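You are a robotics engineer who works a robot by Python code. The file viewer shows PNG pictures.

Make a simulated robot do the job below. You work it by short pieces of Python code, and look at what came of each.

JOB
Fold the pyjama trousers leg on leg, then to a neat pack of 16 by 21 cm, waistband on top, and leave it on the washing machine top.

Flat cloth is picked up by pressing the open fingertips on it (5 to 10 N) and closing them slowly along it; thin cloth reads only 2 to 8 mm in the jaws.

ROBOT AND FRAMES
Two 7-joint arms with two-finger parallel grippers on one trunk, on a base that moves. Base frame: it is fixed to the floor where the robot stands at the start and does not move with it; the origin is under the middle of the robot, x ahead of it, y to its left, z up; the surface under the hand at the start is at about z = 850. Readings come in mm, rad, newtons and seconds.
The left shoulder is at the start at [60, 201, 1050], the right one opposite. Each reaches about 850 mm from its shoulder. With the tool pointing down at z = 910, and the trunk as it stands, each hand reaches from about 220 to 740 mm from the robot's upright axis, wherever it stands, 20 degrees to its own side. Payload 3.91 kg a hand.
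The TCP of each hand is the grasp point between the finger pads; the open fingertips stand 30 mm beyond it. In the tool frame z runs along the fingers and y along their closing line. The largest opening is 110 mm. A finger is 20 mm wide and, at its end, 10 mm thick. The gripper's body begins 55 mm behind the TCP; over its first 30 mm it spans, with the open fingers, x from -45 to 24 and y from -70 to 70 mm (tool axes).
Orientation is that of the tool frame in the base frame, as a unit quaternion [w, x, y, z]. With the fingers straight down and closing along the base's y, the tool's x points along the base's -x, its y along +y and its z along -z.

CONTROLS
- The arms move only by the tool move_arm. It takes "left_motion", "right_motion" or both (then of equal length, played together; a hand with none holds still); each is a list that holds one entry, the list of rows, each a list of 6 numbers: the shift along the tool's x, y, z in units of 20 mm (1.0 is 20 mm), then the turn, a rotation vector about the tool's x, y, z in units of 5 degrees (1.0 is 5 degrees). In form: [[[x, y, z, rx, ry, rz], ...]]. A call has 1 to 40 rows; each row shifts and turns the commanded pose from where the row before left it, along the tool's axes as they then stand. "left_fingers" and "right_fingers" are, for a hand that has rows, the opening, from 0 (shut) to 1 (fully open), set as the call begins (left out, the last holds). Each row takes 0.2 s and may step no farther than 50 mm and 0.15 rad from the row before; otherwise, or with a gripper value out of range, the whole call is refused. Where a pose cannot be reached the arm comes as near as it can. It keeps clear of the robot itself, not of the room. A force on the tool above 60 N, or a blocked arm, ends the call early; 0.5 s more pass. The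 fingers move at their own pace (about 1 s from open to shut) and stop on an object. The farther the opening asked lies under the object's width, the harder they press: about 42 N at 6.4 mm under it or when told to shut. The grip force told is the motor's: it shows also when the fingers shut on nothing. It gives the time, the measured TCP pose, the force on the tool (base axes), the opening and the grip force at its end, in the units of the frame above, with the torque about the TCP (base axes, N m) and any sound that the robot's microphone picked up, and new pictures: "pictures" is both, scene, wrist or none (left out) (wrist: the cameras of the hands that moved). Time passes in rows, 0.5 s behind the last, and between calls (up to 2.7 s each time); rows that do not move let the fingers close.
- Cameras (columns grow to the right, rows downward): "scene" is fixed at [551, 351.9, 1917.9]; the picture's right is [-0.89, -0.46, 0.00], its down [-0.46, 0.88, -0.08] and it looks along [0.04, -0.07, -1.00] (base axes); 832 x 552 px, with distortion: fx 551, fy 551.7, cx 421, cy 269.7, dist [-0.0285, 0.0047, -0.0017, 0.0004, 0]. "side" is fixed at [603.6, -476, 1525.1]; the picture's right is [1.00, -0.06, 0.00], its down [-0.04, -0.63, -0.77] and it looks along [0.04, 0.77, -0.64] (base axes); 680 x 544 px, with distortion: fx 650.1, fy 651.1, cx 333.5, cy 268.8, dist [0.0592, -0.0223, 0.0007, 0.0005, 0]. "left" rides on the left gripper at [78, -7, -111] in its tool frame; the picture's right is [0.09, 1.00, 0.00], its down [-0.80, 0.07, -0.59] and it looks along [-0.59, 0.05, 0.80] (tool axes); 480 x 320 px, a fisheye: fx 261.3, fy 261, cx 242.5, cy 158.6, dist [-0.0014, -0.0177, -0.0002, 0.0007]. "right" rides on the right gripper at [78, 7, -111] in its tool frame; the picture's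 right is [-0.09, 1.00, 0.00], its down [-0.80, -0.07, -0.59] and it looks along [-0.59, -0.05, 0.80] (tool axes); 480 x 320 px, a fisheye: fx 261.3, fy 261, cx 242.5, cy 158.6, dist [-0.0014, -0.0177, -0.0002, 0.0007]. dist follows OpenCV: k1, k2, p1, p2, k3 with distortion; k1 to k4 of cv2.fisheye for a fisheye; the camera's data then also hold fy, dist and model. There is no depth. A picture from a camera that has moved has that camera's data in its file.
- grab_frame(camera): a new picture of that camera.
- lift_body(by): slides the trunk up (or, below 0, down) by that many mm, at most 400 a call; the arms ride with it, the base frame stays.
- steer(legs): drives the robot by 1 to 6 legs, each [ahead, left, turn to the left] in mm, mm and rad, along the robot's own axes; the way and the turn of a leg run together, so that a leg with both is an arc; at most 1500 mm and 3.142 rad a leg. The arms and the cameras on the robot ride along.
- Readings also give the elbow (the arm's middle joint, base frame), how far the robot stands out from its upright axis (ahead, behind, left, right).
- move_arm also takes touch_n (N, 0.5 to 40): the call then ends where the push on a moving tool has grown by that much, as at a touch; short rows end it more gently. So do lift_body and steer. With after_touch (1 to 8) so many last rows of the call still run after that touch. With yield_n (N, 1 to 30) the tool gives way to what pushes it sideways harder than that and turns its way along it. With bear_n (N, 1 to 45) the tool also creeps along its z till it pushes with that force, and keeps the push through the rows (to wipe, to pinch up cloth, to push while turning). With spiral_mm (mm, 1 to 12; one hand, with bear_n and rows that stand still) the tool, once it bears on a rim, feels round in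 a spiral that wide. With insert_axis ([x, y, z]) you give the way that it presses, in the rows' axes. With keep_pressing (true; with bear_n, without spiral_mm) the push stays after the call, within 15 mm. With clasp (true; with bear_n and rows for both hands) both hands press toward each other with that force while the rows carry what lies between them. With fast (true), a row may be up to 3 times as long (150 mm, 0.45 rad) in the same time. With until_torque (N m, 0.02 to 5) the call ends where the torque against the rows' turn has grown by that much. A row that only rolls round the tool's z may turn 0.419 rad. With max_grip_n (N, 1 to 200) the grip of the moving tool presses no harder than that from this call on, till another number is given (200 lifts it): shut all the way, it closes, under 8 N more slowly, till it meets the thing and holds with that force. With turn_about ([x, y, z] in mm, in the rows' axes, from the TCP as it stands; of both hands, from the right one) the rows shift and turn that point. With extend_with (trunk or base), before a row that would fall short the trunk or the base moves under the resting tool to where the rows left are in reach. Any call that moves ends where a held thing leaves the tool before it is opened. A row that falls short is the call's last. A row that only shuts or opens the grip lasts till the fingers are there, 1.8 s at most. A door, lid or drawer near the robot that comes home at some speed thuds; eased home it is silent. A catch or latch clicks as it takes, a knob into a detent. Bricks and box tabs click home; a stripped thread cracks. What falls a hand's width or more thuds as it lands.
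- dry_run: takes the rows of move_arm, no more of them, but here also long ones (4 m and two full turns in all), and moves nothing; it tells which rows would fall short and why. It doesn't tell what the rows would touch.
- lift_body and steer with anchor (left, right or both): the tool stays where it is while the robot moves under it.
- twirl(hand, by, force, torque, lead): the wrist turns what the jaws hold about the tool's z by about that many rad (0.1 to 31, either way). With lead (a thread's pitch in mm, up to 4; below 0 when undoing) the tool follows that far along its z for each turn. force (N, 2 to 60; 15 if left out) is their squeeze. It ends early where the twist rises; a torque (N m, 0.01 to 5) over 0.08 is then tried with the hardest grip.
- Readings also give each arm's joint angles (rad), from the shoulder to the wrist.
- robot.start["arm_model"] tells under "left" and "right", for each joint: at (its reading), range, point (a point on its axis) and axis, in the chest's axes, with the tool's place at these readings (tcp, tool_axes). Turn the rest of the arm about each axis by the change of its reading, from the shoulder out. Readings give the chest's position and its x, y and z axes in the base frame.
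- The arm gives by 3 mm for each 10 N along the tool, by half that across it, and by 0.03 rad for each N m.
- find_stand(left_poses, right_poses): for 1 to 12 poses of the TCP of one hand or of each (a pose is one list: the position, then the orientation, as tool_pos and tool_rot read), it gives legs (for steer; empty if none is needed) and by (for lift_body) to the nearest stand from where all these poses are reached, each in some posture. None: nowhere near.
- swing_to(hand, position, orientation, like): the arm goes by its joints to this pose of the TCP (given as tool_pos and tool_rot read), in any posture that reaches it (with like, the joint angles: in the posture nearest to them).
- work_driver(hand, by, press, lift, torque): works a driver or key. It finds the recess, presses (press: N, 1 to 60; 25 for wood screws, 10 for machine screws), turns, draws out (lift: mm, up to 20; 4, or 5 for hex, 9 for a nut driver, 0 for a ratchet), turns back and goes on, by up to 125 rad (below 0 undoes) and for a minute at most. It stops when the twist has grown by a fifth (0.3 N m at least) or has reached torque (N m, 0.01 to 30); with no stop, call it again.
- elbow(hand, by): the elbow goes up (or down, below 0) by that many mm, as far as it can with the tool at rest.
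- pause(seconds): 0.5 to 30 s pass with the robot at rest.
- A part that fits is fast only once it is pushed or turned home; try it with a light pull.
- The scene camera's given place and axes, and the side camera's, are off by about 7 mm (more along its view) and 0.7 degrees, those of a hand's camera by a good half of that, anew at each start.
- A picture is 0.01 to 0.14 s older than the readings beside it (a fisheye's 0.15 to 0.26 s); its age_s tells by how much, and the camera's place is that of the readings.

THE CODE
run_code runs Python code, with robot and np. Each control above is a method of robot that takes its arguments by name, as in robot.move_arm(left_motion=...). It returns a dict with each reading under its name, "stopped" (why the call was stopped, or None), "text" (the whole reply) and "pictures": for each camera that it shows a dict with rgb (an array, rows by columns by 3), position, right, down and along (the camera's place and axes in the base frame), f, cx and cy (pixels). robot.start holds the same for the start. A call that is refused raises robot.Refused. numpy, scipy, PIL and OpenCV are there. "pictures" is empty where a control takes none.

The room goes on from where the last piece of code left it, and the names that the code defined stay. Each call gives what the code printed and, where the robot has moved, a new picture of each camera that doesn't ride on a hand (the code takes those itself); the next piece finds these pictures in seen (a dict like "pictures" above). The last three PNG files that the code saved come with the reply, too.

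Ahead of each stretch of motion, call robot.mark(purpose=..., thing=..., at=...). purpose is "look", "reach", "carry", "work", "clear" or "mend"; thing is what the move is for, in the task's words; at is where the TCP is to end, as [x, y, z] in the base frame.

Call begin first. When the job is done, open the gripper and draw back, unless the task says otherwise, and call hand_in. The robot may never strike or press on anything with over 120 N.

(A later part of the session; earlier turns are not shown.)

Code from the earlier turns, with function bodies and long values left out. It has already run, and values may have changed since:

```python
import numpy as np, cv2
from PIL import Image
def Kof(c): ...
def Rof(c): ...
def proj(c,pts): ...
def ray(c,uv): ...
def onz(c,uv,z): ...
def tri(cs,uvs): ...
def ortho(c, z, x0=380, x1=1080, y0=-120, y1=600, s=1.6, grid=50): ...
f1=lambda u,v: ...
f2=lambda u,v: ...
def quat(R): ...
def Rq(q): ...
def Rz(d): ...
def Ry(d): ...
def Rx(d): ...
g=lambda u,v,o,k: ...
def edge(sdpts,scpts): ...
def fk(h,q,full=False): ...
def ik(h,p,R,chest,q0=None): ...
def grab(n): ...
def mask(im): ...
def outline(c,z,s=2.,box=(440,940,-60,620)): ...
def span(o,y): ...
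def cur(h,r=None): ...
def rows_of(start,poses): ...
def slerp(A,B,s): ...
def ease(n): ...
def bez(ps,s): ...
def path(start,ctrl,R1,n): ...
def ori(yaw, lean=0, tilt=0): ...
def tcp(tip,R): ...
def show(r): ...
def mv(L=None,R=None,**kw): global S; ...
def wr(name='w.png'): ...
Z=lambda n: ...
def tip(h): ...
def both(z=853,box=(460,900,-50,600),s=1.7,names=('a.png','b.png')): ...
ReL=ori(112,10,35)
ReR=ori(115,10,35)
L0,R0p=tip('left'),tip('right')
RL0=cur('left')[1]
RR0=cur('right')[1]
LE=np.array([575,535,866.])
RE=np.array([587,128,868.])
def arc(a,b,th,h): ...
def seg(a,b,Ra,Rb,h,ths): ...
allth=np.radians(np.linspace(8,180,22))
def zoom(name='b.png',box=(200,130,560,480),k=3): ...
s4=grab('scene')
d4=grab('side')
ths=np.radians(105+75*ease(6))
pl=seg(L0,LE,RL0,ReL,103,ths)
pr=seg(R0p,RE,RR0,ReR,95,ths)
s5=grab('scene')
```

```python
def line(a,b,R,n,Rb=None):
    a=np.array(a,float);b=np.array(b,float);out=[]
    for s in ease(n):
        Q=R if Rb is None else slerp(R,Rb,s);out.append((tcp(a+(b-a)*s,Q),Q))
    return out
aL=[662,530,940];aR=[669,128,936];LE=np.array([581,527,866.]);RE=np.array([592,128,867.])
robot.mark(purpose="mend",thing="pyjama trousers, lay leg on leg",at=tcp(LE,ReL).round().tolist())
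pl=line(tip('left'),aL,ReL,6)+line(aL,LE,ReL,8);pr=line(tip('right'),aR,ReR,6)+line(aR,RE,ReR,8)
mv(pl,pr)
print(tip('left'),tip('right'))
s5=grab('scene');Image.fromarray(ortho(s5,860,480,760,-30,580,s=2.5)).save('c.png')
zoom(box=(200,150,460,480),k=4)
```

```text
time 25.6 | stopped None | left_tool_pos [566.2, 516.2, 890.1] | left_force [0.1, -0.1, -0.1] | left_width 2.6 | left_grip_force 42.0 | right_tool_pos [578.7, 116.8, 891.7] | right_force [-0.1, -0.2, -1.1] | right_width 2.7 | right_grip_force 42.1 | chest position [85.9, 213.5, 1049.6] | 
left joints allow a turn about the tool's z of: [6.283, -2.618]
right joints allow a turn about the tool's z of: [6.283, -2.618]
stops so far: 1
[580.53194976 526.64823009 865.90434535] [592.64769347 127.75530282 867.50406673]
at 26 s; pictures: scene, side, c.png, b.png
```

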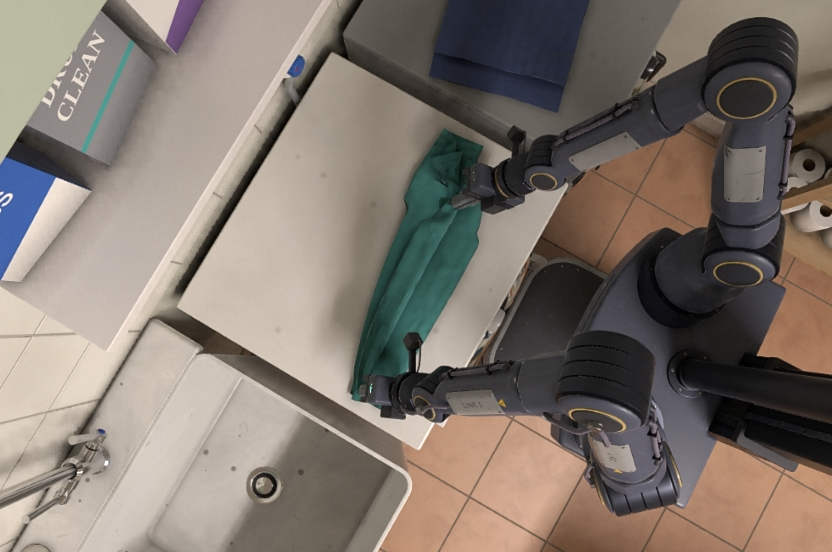

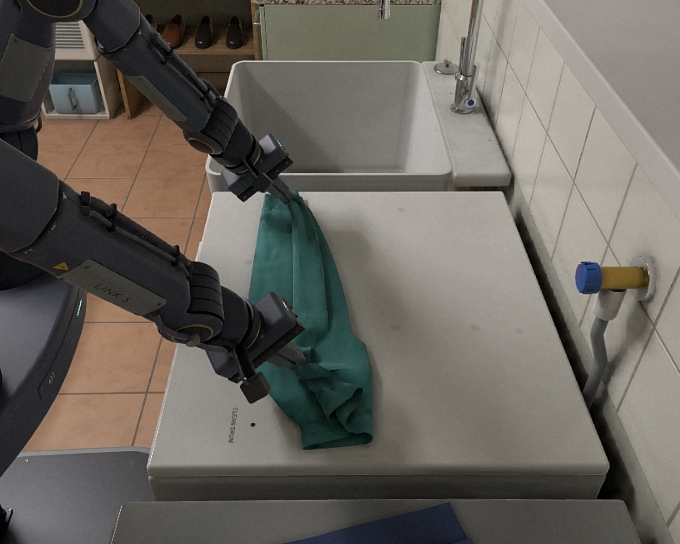

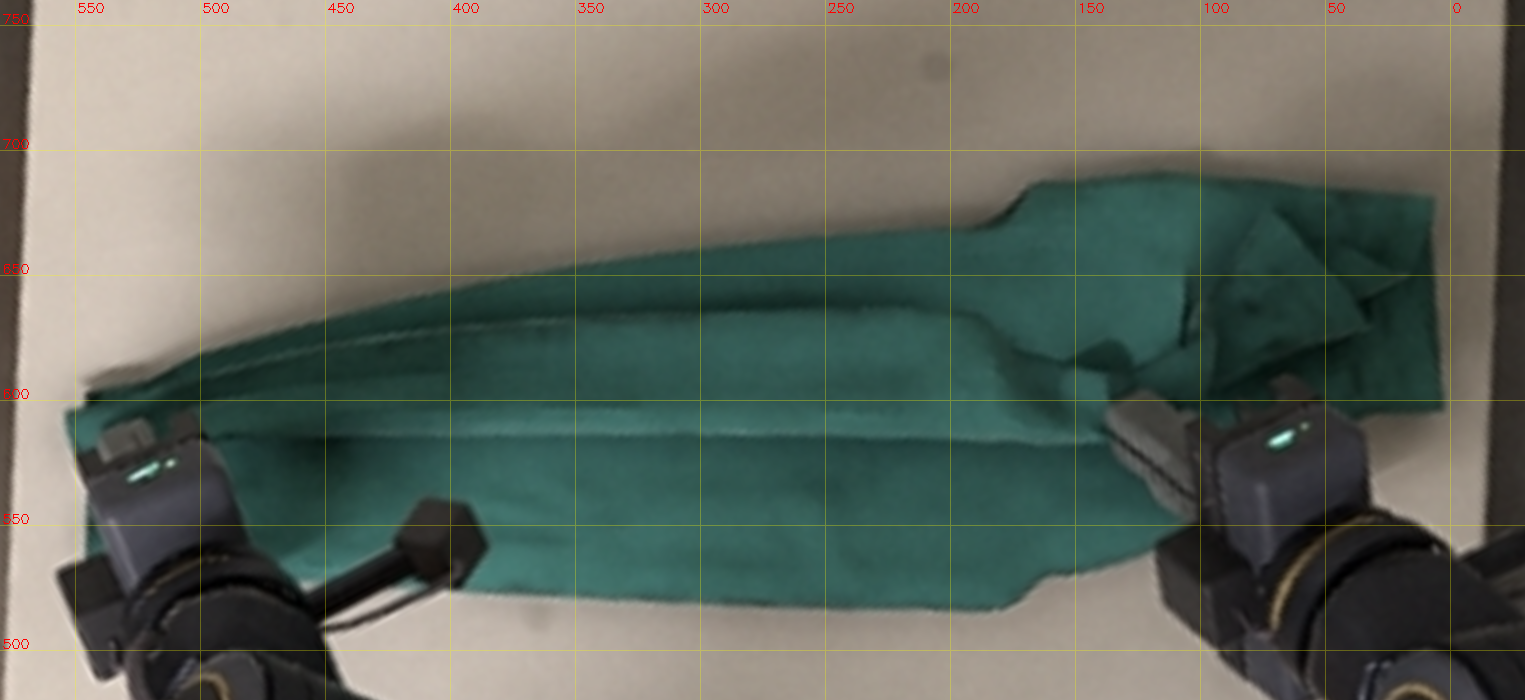

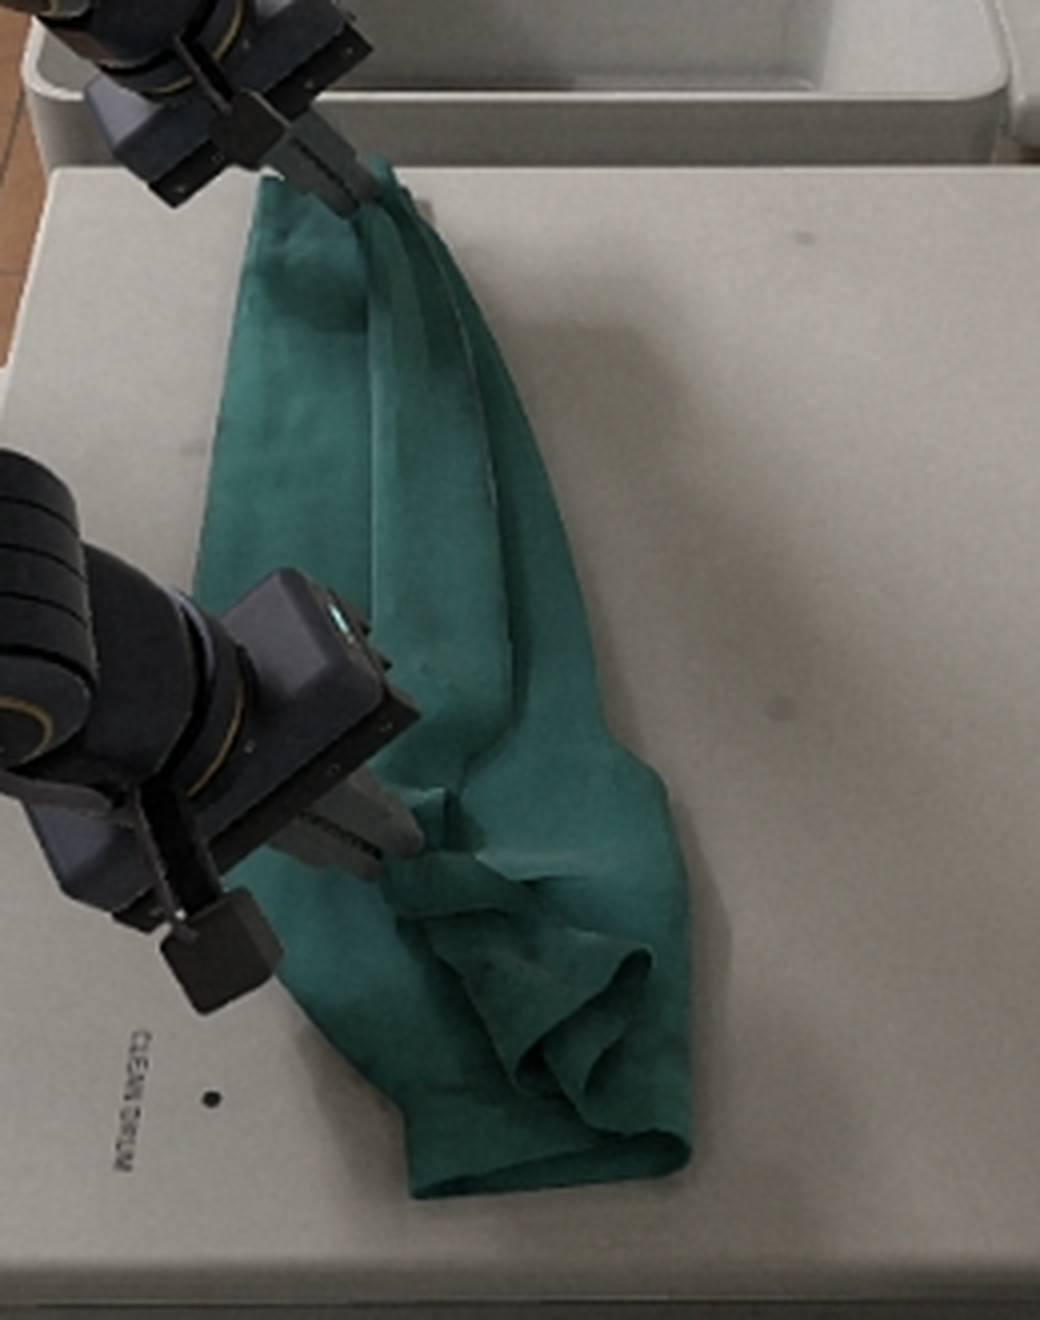

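```python
tl,tr=tip('left'),tip('right')
RcL=ori(100,0,20);RcR=ori(100,0,20)
def curve(a,ctrl,Ra,Rb,n):
    out=[]
    for s in ease(n):
        Q=slerp(Ra,Rb,s);out.append((tcp(bez([a]+list(ctrl),s),Q),Q))
    return out
pl=[(tcp(tl+[0,0,2],ReL),ReL),(tcp(tl+[-1,0,5],ReL),ReL)]+curve(tl+[-1,0,5],[tl+[-45,0,15],tl+[-50,-25,65]],ReL,RcL,6)
pr=[(tcp(tr+[0,0,1],ReR),ReR),(tcp(tr+[-1,0,3],ReR),ReR)]+curve(tr+[-1,0,3],[tr+[-45,0,8],tr+[-50,-15,65]],ReR,RcR,6)
robot.mark(purpose="clear",thing="pyjama trousers",at=pl[-1][0].round().tolist())
mv(pl,pr,left_fingers=0.2,right_fingers=0.2)
def look(z=860,box=(480,760,-30,580),s=2.5,zb=(200,150,460,480),k=4):
    global sN,dN
    sN=grab('scene');Image.fromarray(ortho(sN,z,*box,s=s)).save('c.png');dN=zoom(box=zb,k=k)
look();l2,r2=wr()
```

```text
time 28.2 | stopped None | left_tool_pos [520.4, 500.5, 958.5] | left_force [-0.1, 0.2, 0.0] | left_width 21.6 | left_grip_force 0.0 | right_tool_pos [532.2, 111.1, 960.3] | right_force [0.2, -0.2, -0.7] | right_width 21.7 | right_grip_force 0.1 | chest position [85.3, 214.1, 1049.9] | 
left joints allow a turn about the tool's z of: [5.236, -2.443]
right joints allow a turn about the tool's z of: [5.411, -2.269]
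stops so far: 1
at 28 s; pictures: scene, side, c.png, b.png, w.png
```

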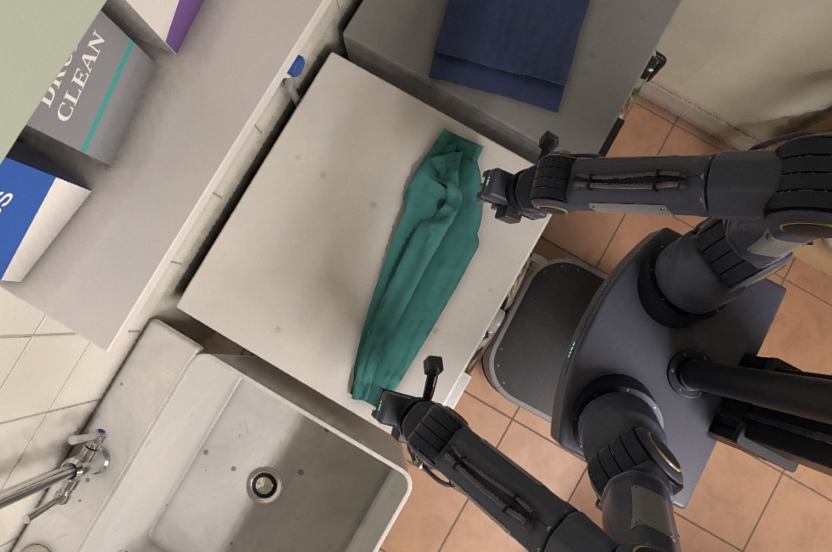

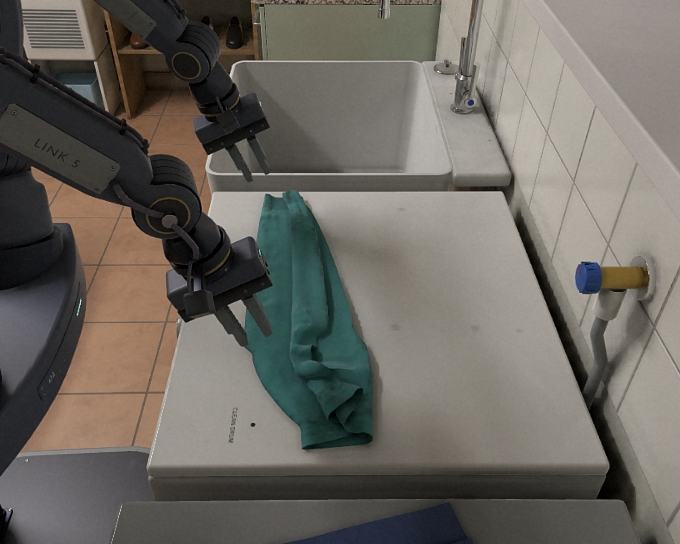

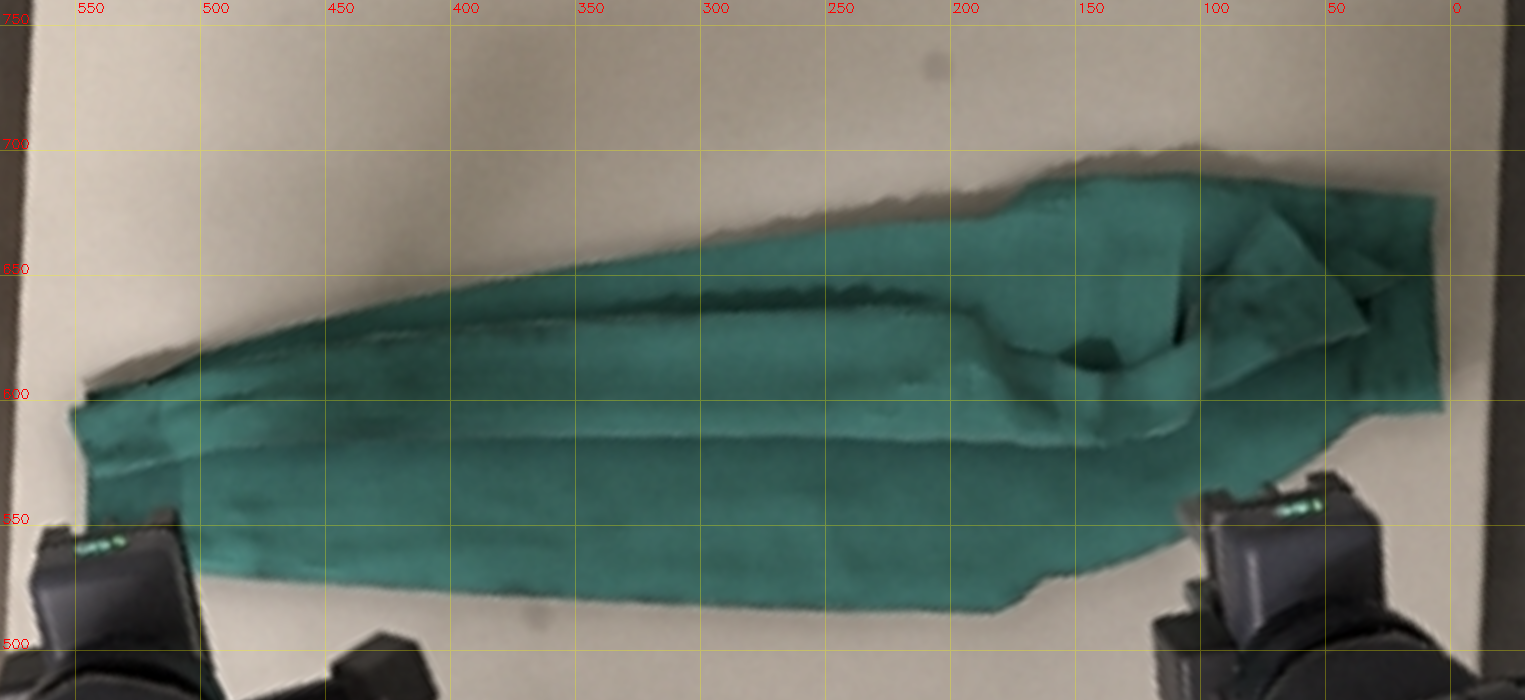

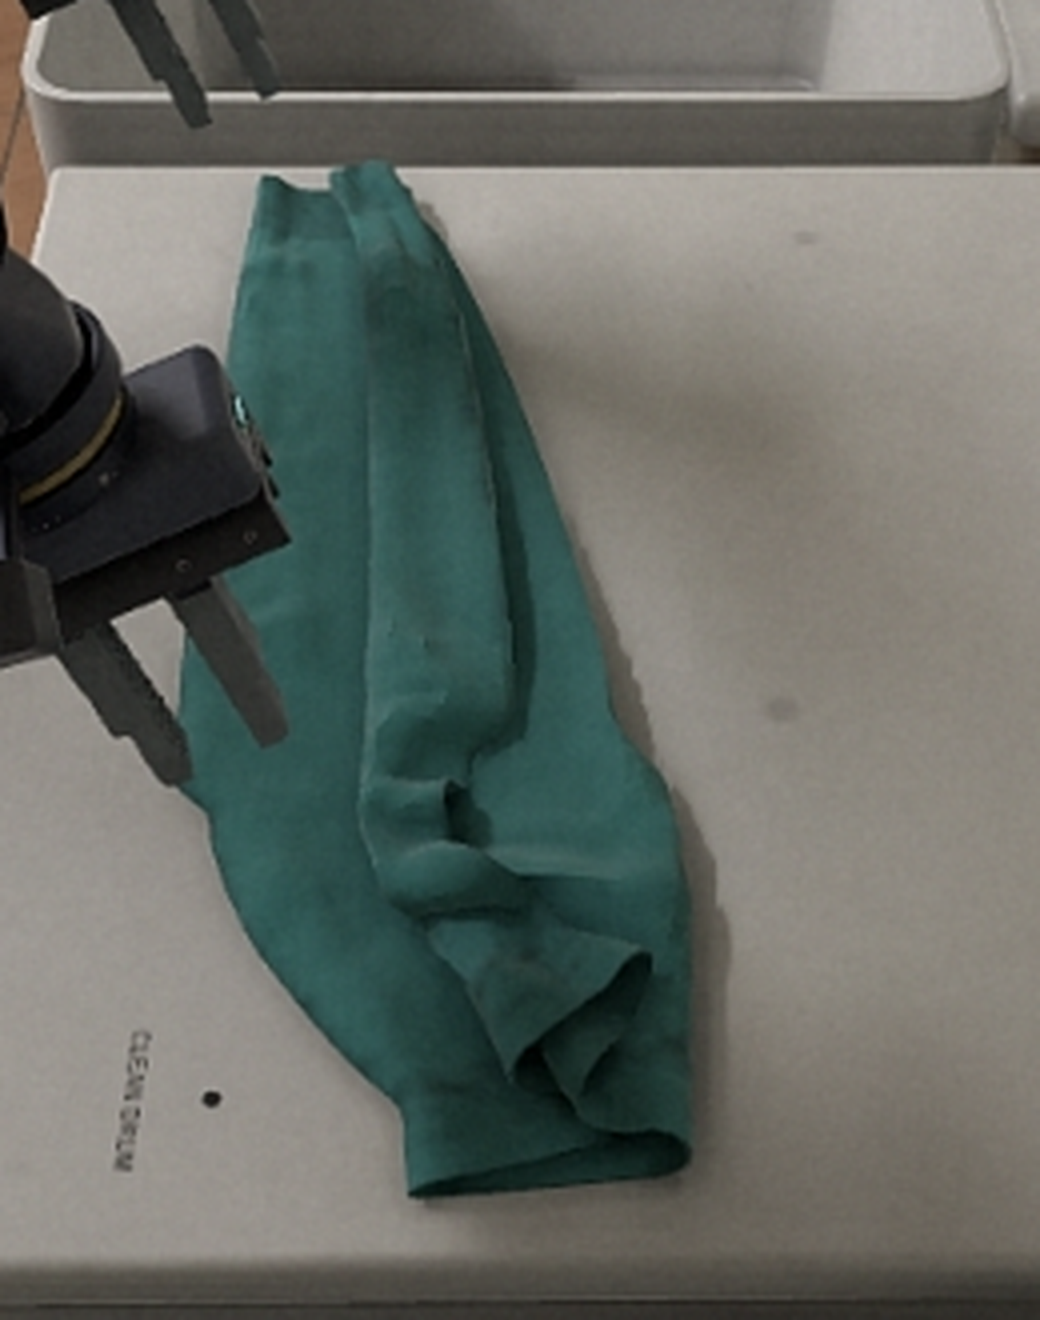

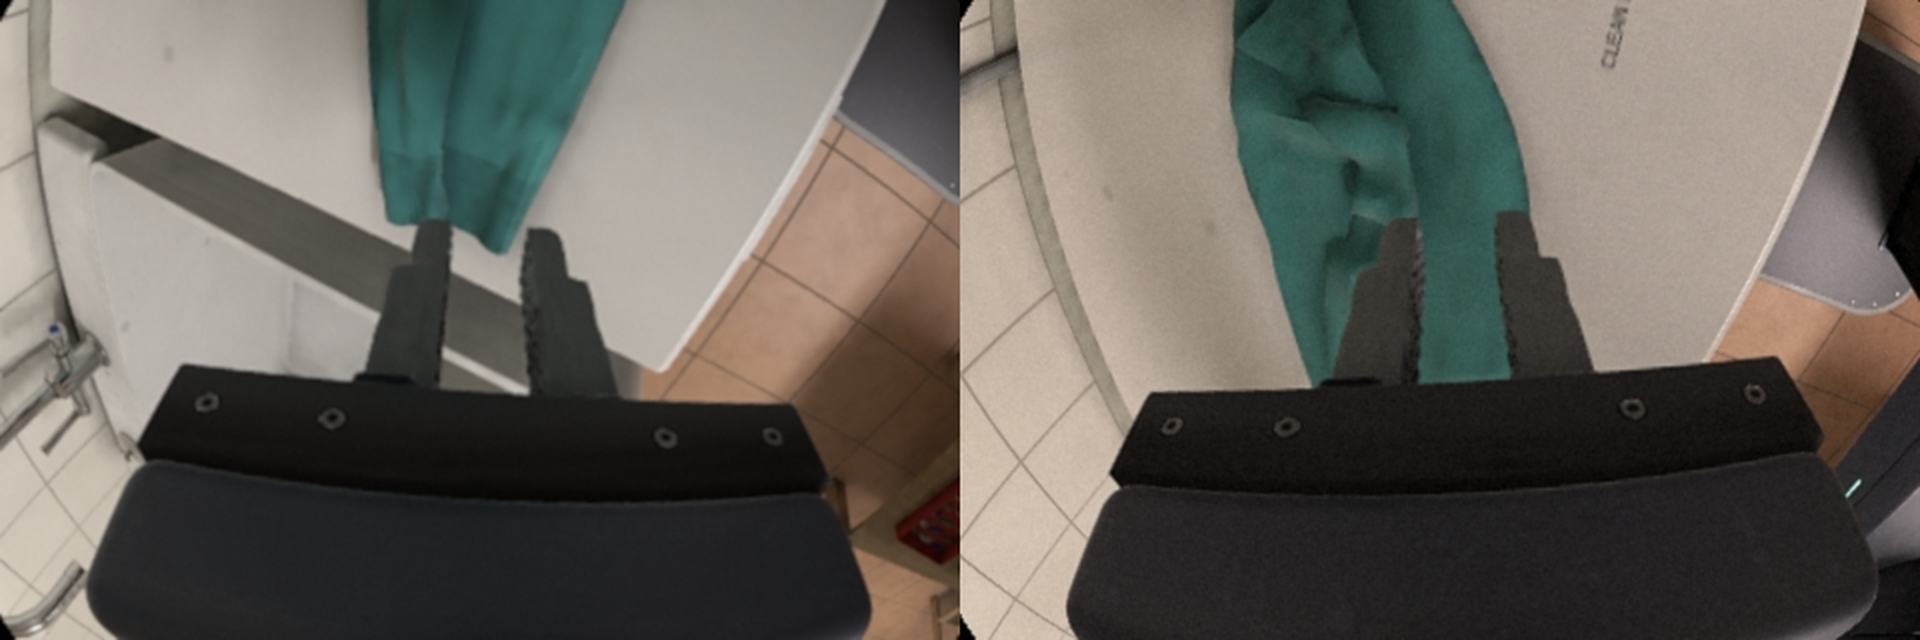

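```python
def avg(n,k=6):
    cs=[grab(n) for _ in range(k)];c=dict(cs[0]);c['rgb']=np.mean([x['rgb'] for x in cs],0).round().astype(np.uint8);return c
def enh(im,lo=15,hi=150):
    return (np.clip((im.astype(float)-lo)/(hi-lo),0,1)*255).astype(np.uint8)
def crop(c,box,k,name=None,e=True):
    im=Image.fromarray(enh(c['rgb']) if e else c['rgb']).crop(box).resize(((box[2]-box[0])*k,(box[3]-box[1])*k),Image.BICUBIC)
    if name: im.save(name)
    return np.array(im)
sN,dN,lN,rN=[avg(n) for n in ('scene','side','left','right')]
crop(lN,(160,0,320,140),8,'a.png')
Image.fromarray(np.hstack([crop(dN,(250,180,360,300),8),crop(dN,(275,320,385,440),8)])).save('b.png')
Image.fromarray(np.hstack([crop(sN,(335,300,435,420),8),crop(sN,(390,125,490,245),8)])).save('c.png')
```

```text
at 28 s; pictures: a.png, b.png, c.png
```

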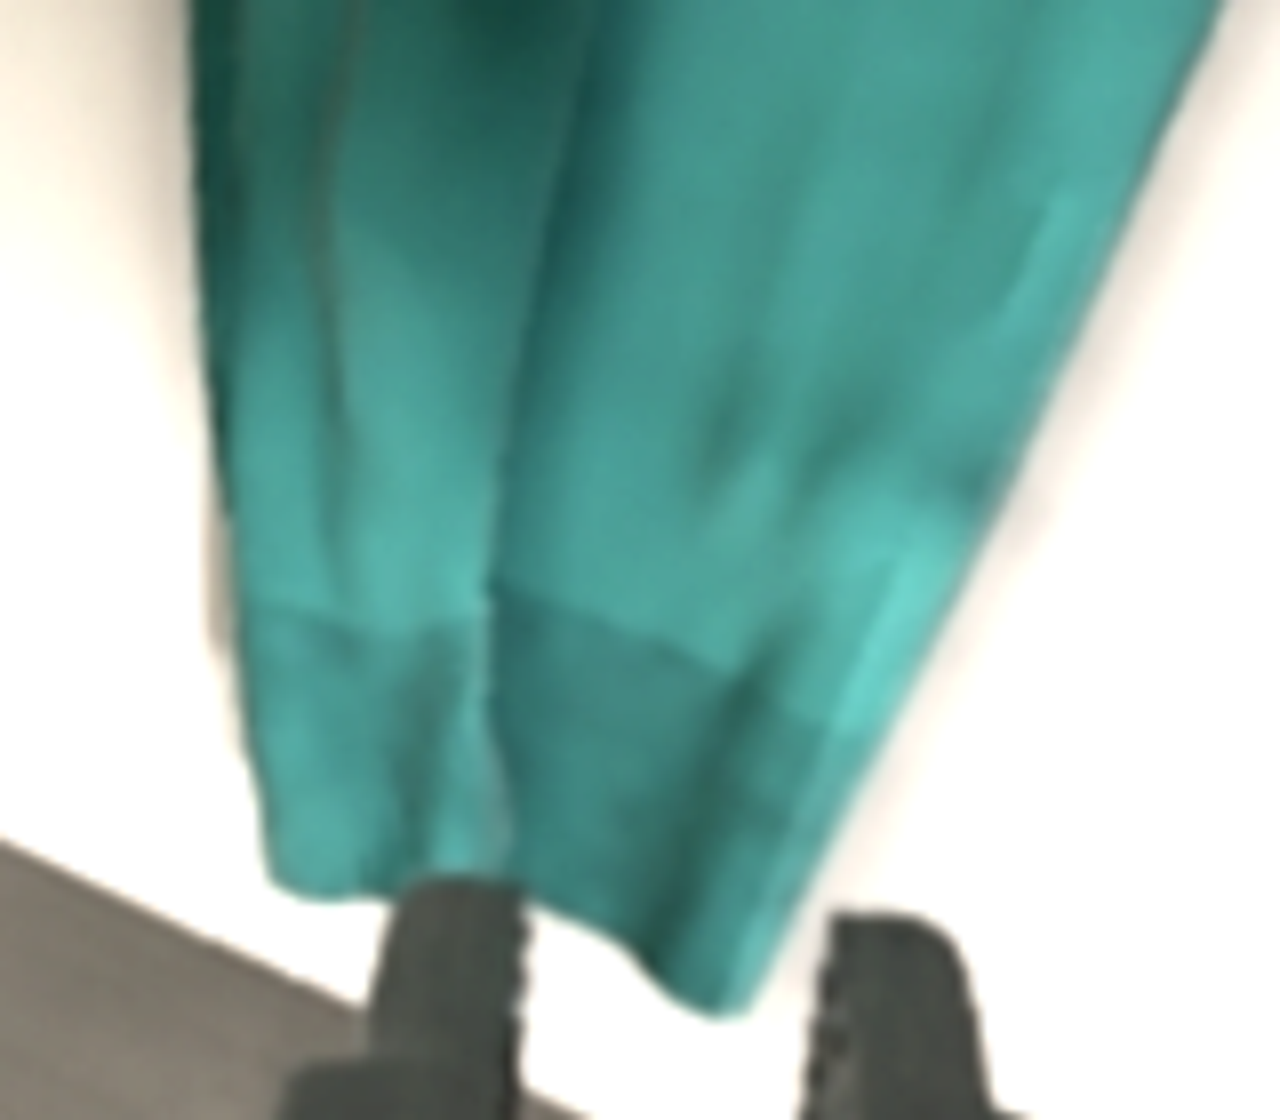

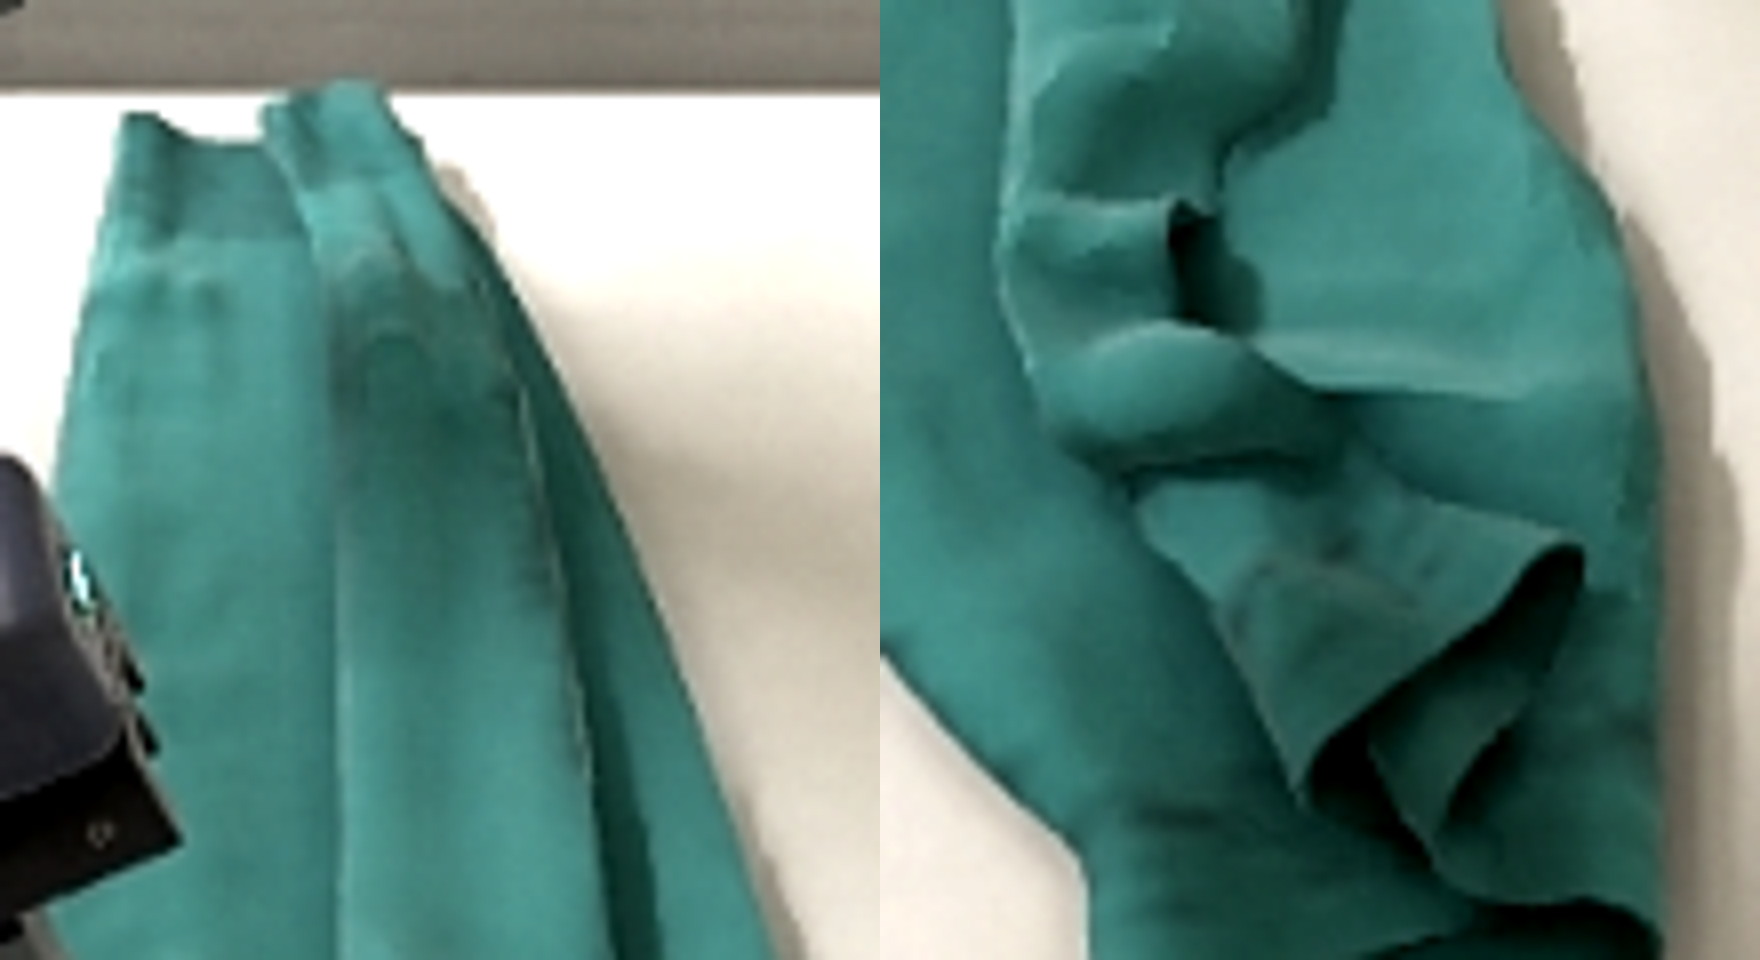

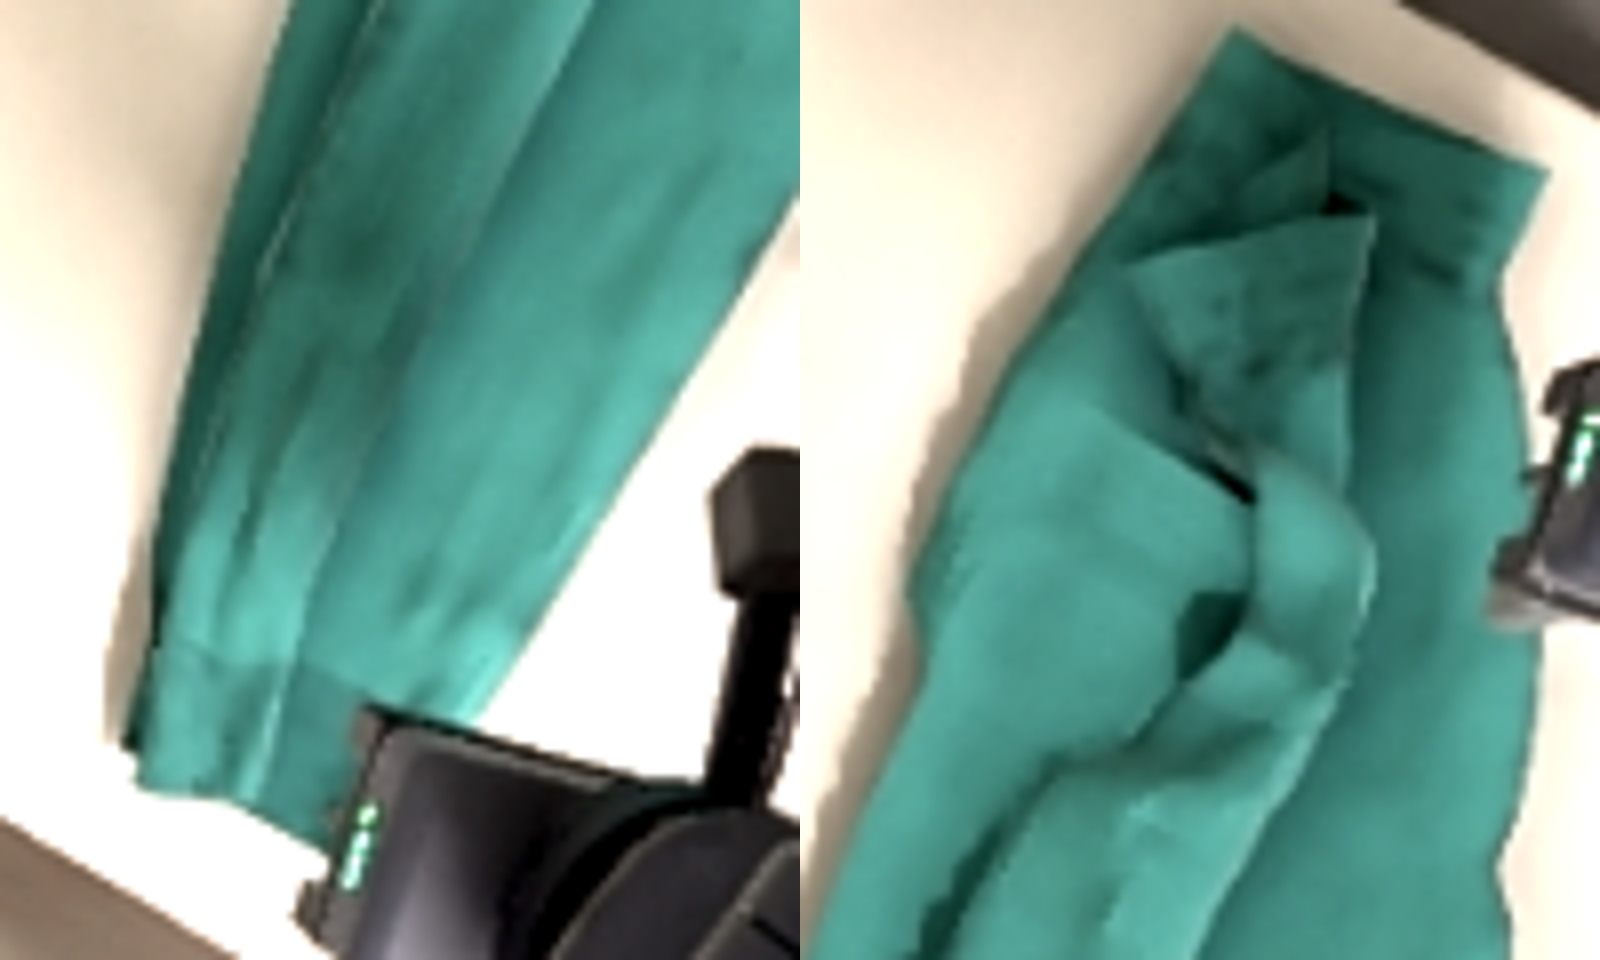

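```python
crop(rN,(120,0,300,170),7,'a.png')
SR=lambda u,v:g(u-800,v,(390,125),8);DR=lambda u,v:g(u-880,v,(275,320),8)
SLf=lambda u,v:g(u,v,(335,300),8);DLf=lambda u,v:g(u,v,(250,180),8)
for k,a,b in (('waist corner',SR(1125,265),DR(1580,548)),('front crease',SR(1372,214),DR(1300,790)),('bump',SR(1055,770),DR(1295,75)),('wave',SR(1185,680),DR(1180,198)),
              ('bottom waist corner',SR(1550,172),f2(0,0) and (302.5,449.5)),('cuff far',SLf(138,782),DLf(375,82)),('cuff crease',SLf(250,800),DLf(268,103))):
    p,e=tri([sN,dN],[a,b]);print(k,p.round(1),np.round(e,1))
print(proj(rN,[[670,72,872],[632,193,865],[615,145,875]]))
```

```text
waist corner [673.7  74.5 870.5] [1.9 1.9]
front crease [626.5  33.7 864.7] [2.1 2.1]
bump [632.6 190.9 864.4] [1.4 1.4]
wave [612.8 157.6 868.8] [3.2 3.2]
bottom waist corner [ 5.941e+02 -4.000e-01  8.509e+02] [1.4 1.4]
cuff far [593.9 548.1 873.4] [0.9 0.9]
cuff crease [569.  539.5 874. ] [0.6 0.6]
[[138.42251655  26.18441088]
 [180.52781294 136.82226188]
 [187.73700504 105.52188465]]
at 28 s; pictures: a.png
```

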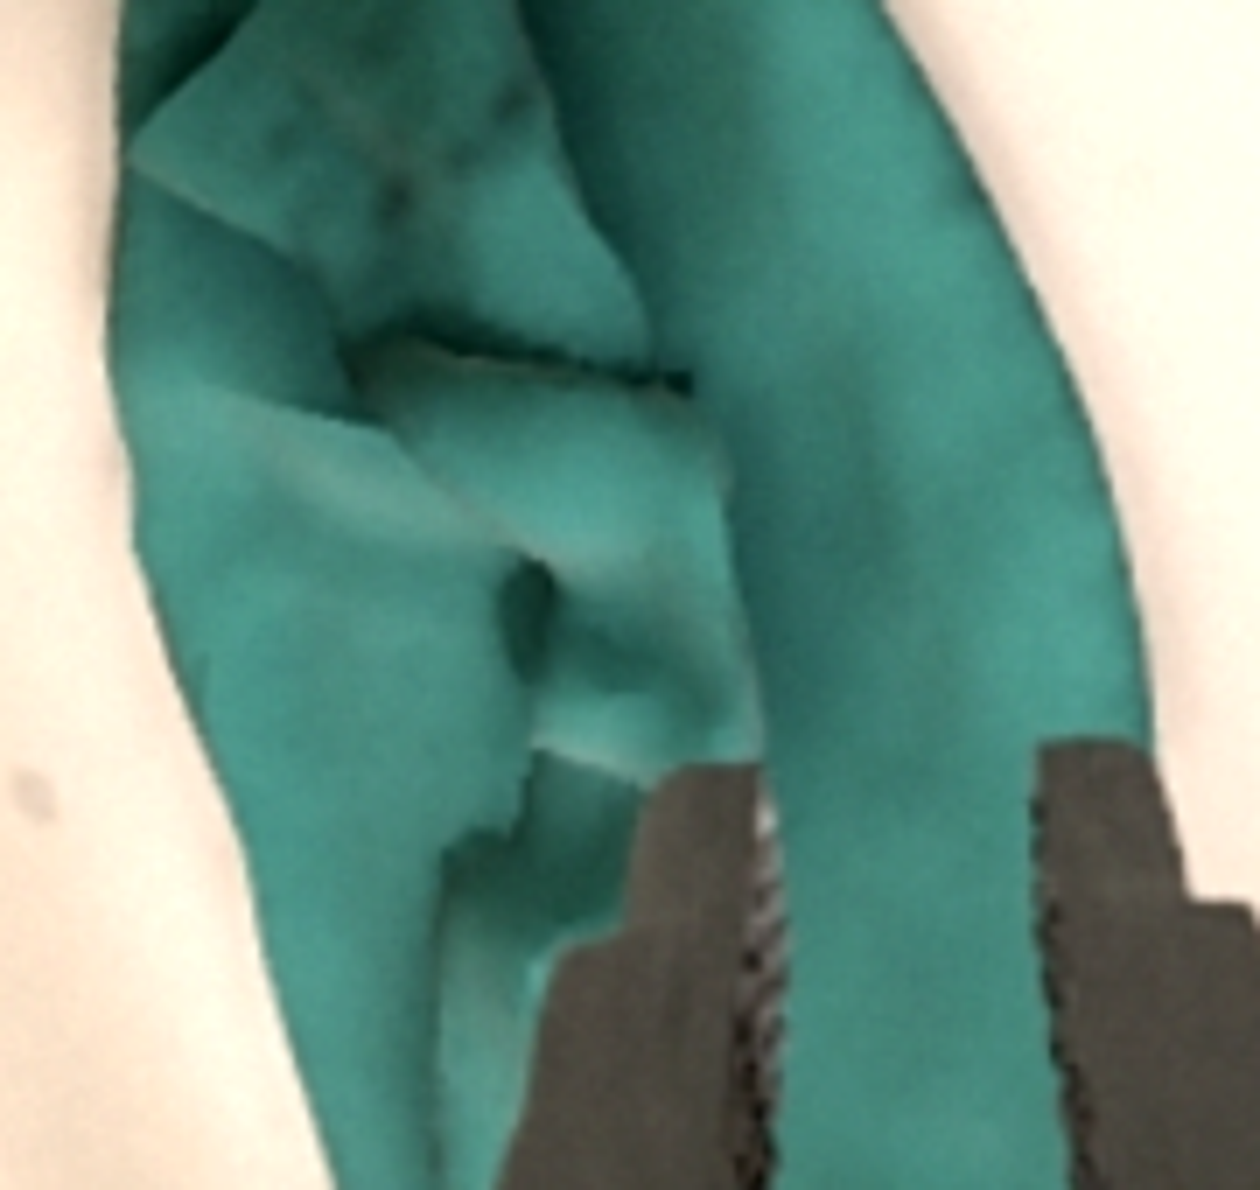

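```python
RV=ori(90)
gL=np.array([603,478,882.]);gR=np.array([623,214,880.])
tl,tr=tip('left'),tip('right')
robot.mark(purpose="mend",thing="pyjama trousers, turned-back edge of top leg",at=tcp(gL,RV).round().tolist())
mv(curve(tl,[gL+[-10,0,45],gL],cur('left')[1],RV,8),curve(tr,[gR+[-10,-10,45],gR],cur('right')[1],RV,8),left_fingers=28/110,right_fingers=28/110)
print(tip('left'),tip('right'))
lN,rN=avg('left'),avg('right')
Image.fromarray(enh(np.hstack([lN['rgb'][:200,100:380],rN['rgb'][:200,100:380]]))).resize((1960,700),Image.BICUBIC).save('w.png')
a=ortho(lN,866,540,680,400,560,s=5,grid=20);b=ortho(rN,864,560,700,130,290,s=5,grid=20)
Image.fromarray(enh(np.hstack([a,b]))).save('a.png')
```

```text
time 30.3 | stopped None | left_tool_pos [602.8, 478.5, 911.5] | left_force [-0.2, 0.1, 0.3] | left_width 27.6 | left_grip_force 0.1 | right_tool_pos [623.1, 213.8, 910.6] | right_force [-0.2, 0.1, 0.1] | right_width 27.7 | right_grip_force 0.0 | chest position [86.2, 214.4, 1050.1] | 
left joints allow a turn about the tool's z of: [5.061, -2.269]
right joints allow a turn about the tool's z of: [4.712, -2.269]
stops so far: 1
[602.75750729 478.54237267 881.50006002] [623.18486529 213.79987996 880.60012004]
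at 30 s; pictures: scene, side, w.png, a.png
```

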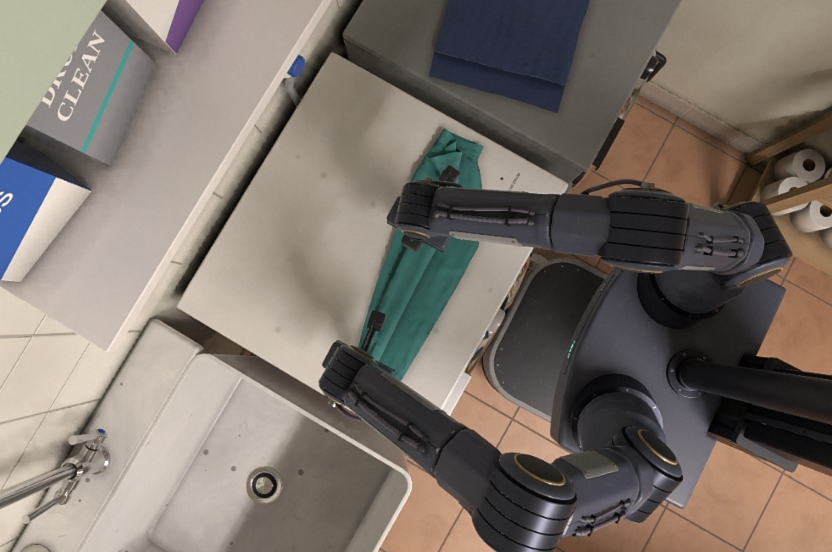

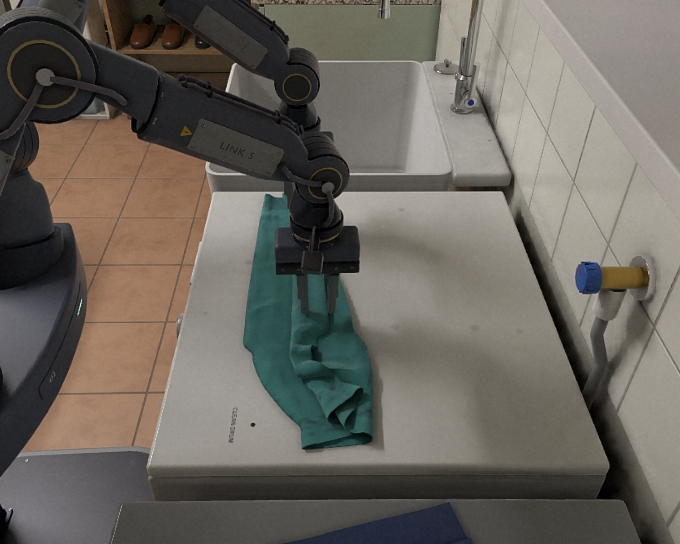

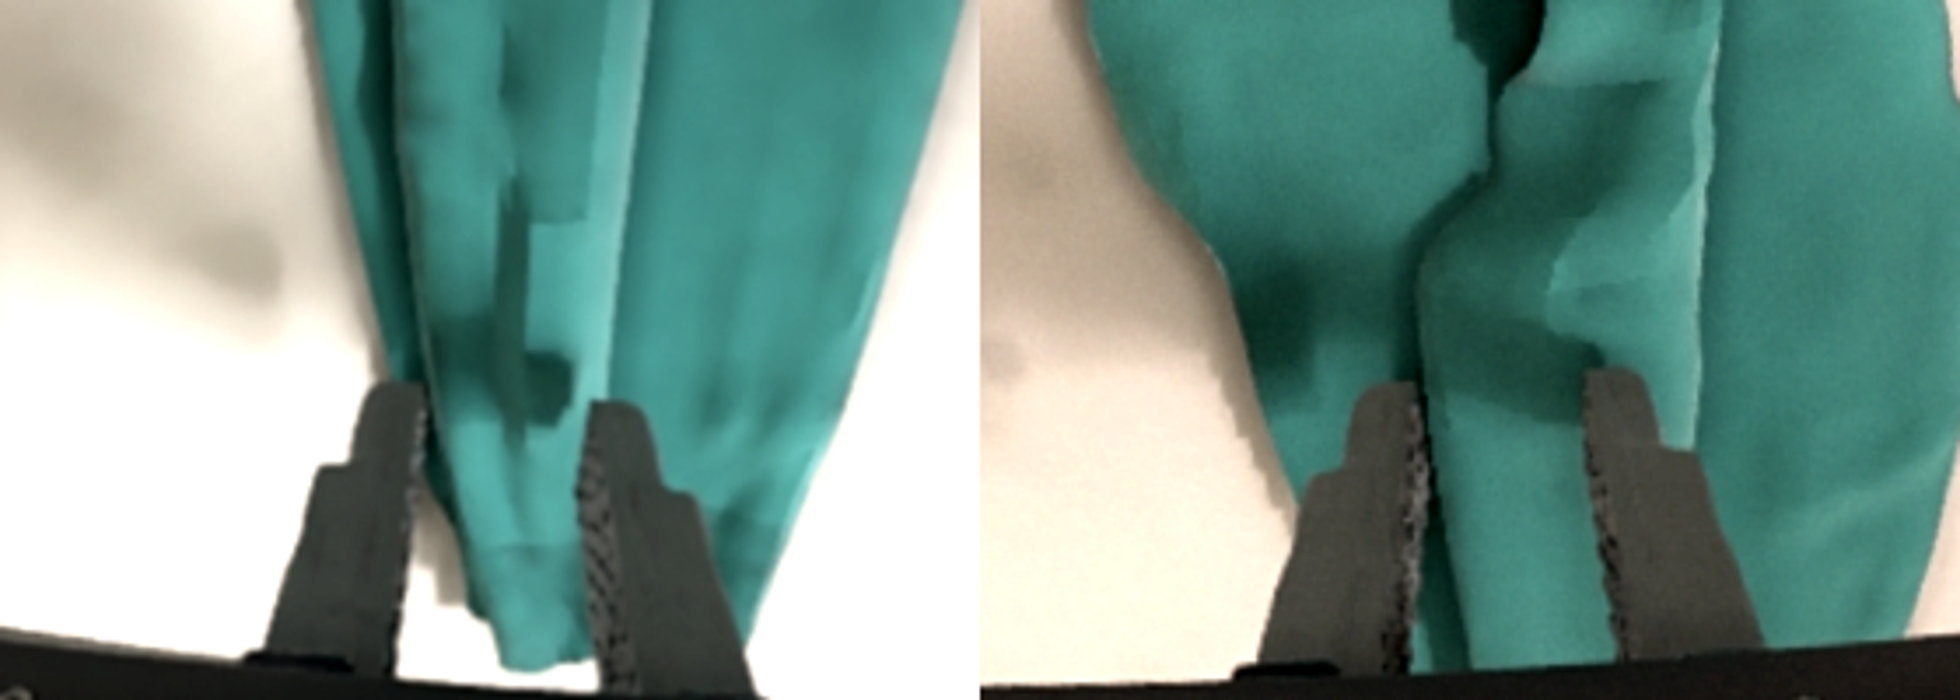

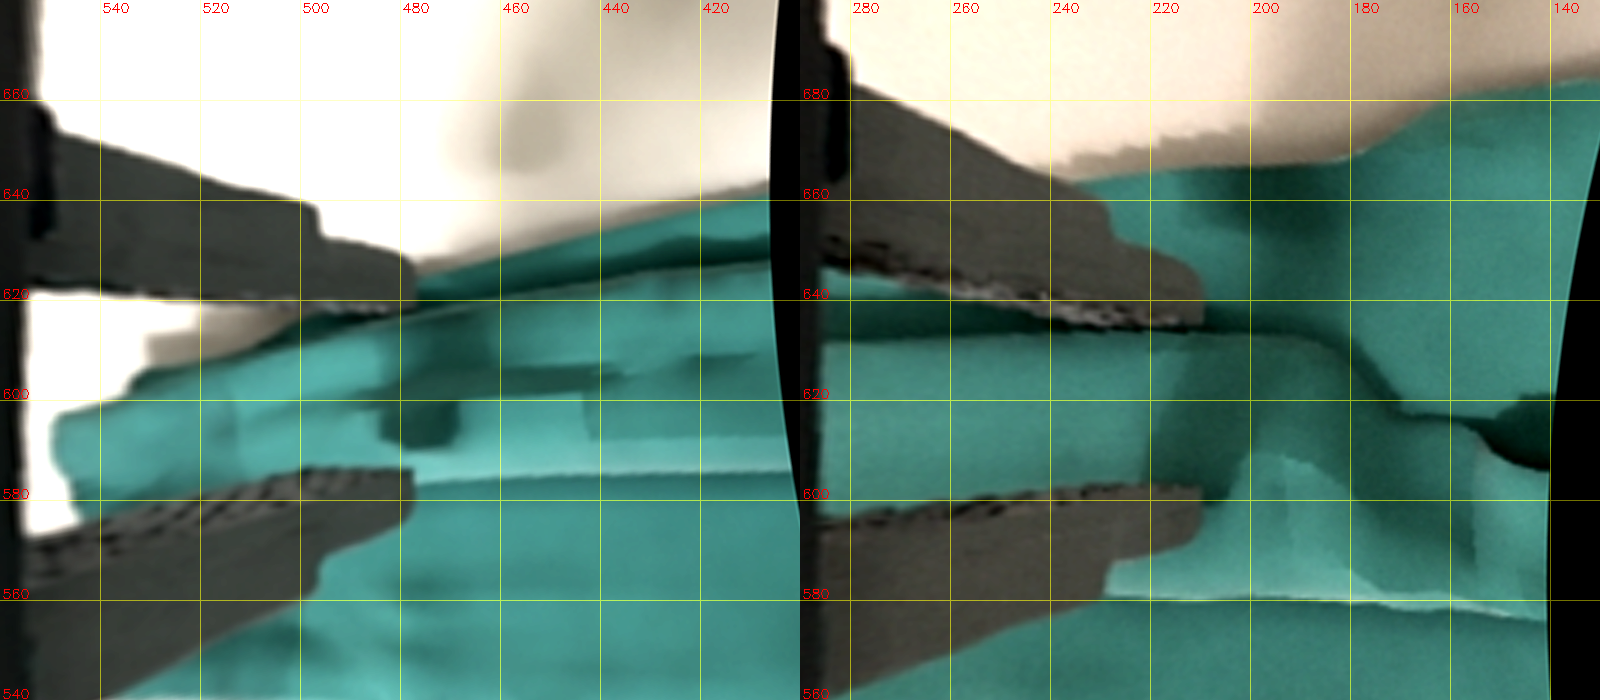

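```python
gL=np.array([608.5,472,861.]);gR=np.array([627,212,859.])
mv(line(tip('left'),gL,RV,4)+[(tcp(gL,RV),RV)]*0,line(tip('right'),gR,RV,4))
print(tip('left'),tip('right'))
def wz(name='w.png'):
    global lN,rN
    lN,rN=avg('left',3),avg('right',3)
    Image.fromarray(enh(np.hstack([lN['rgb'][:200,100:380],rN['rgb'][:200,100:380]]))).resize((1960,700),Image.BICUBIC).save(name)
wz();crop(avg('side',3),(230,260,400,400),7,'b.png')
```

```text
time 31.6 | stopped None | left_tool_pos [608.6, 471.8, 891.5] | left_force [-0.2, 0.1, 0.2] | left_width 27.6 | left_grip_force 0.0 | right_tool_pos [627.4, 212.3, 889.3] | right_force [-0.1, 0.1, 0.7] | right_width 27.7 | right_grip_force 0.0 | chest position [86.3, 214.6, 1050.1] | 
left joints allow a turn about the tool's z of: [5.061, -2.269]
right joints allow a turn about the tool's z of: [4.712, -2.269]
stops so far: 1
[608.51519557 471.80029966 861.50011986] [627.48486529 212.29987996 859.30012004]
at 32 s; pictures: scene, side, w.png, b.png
```

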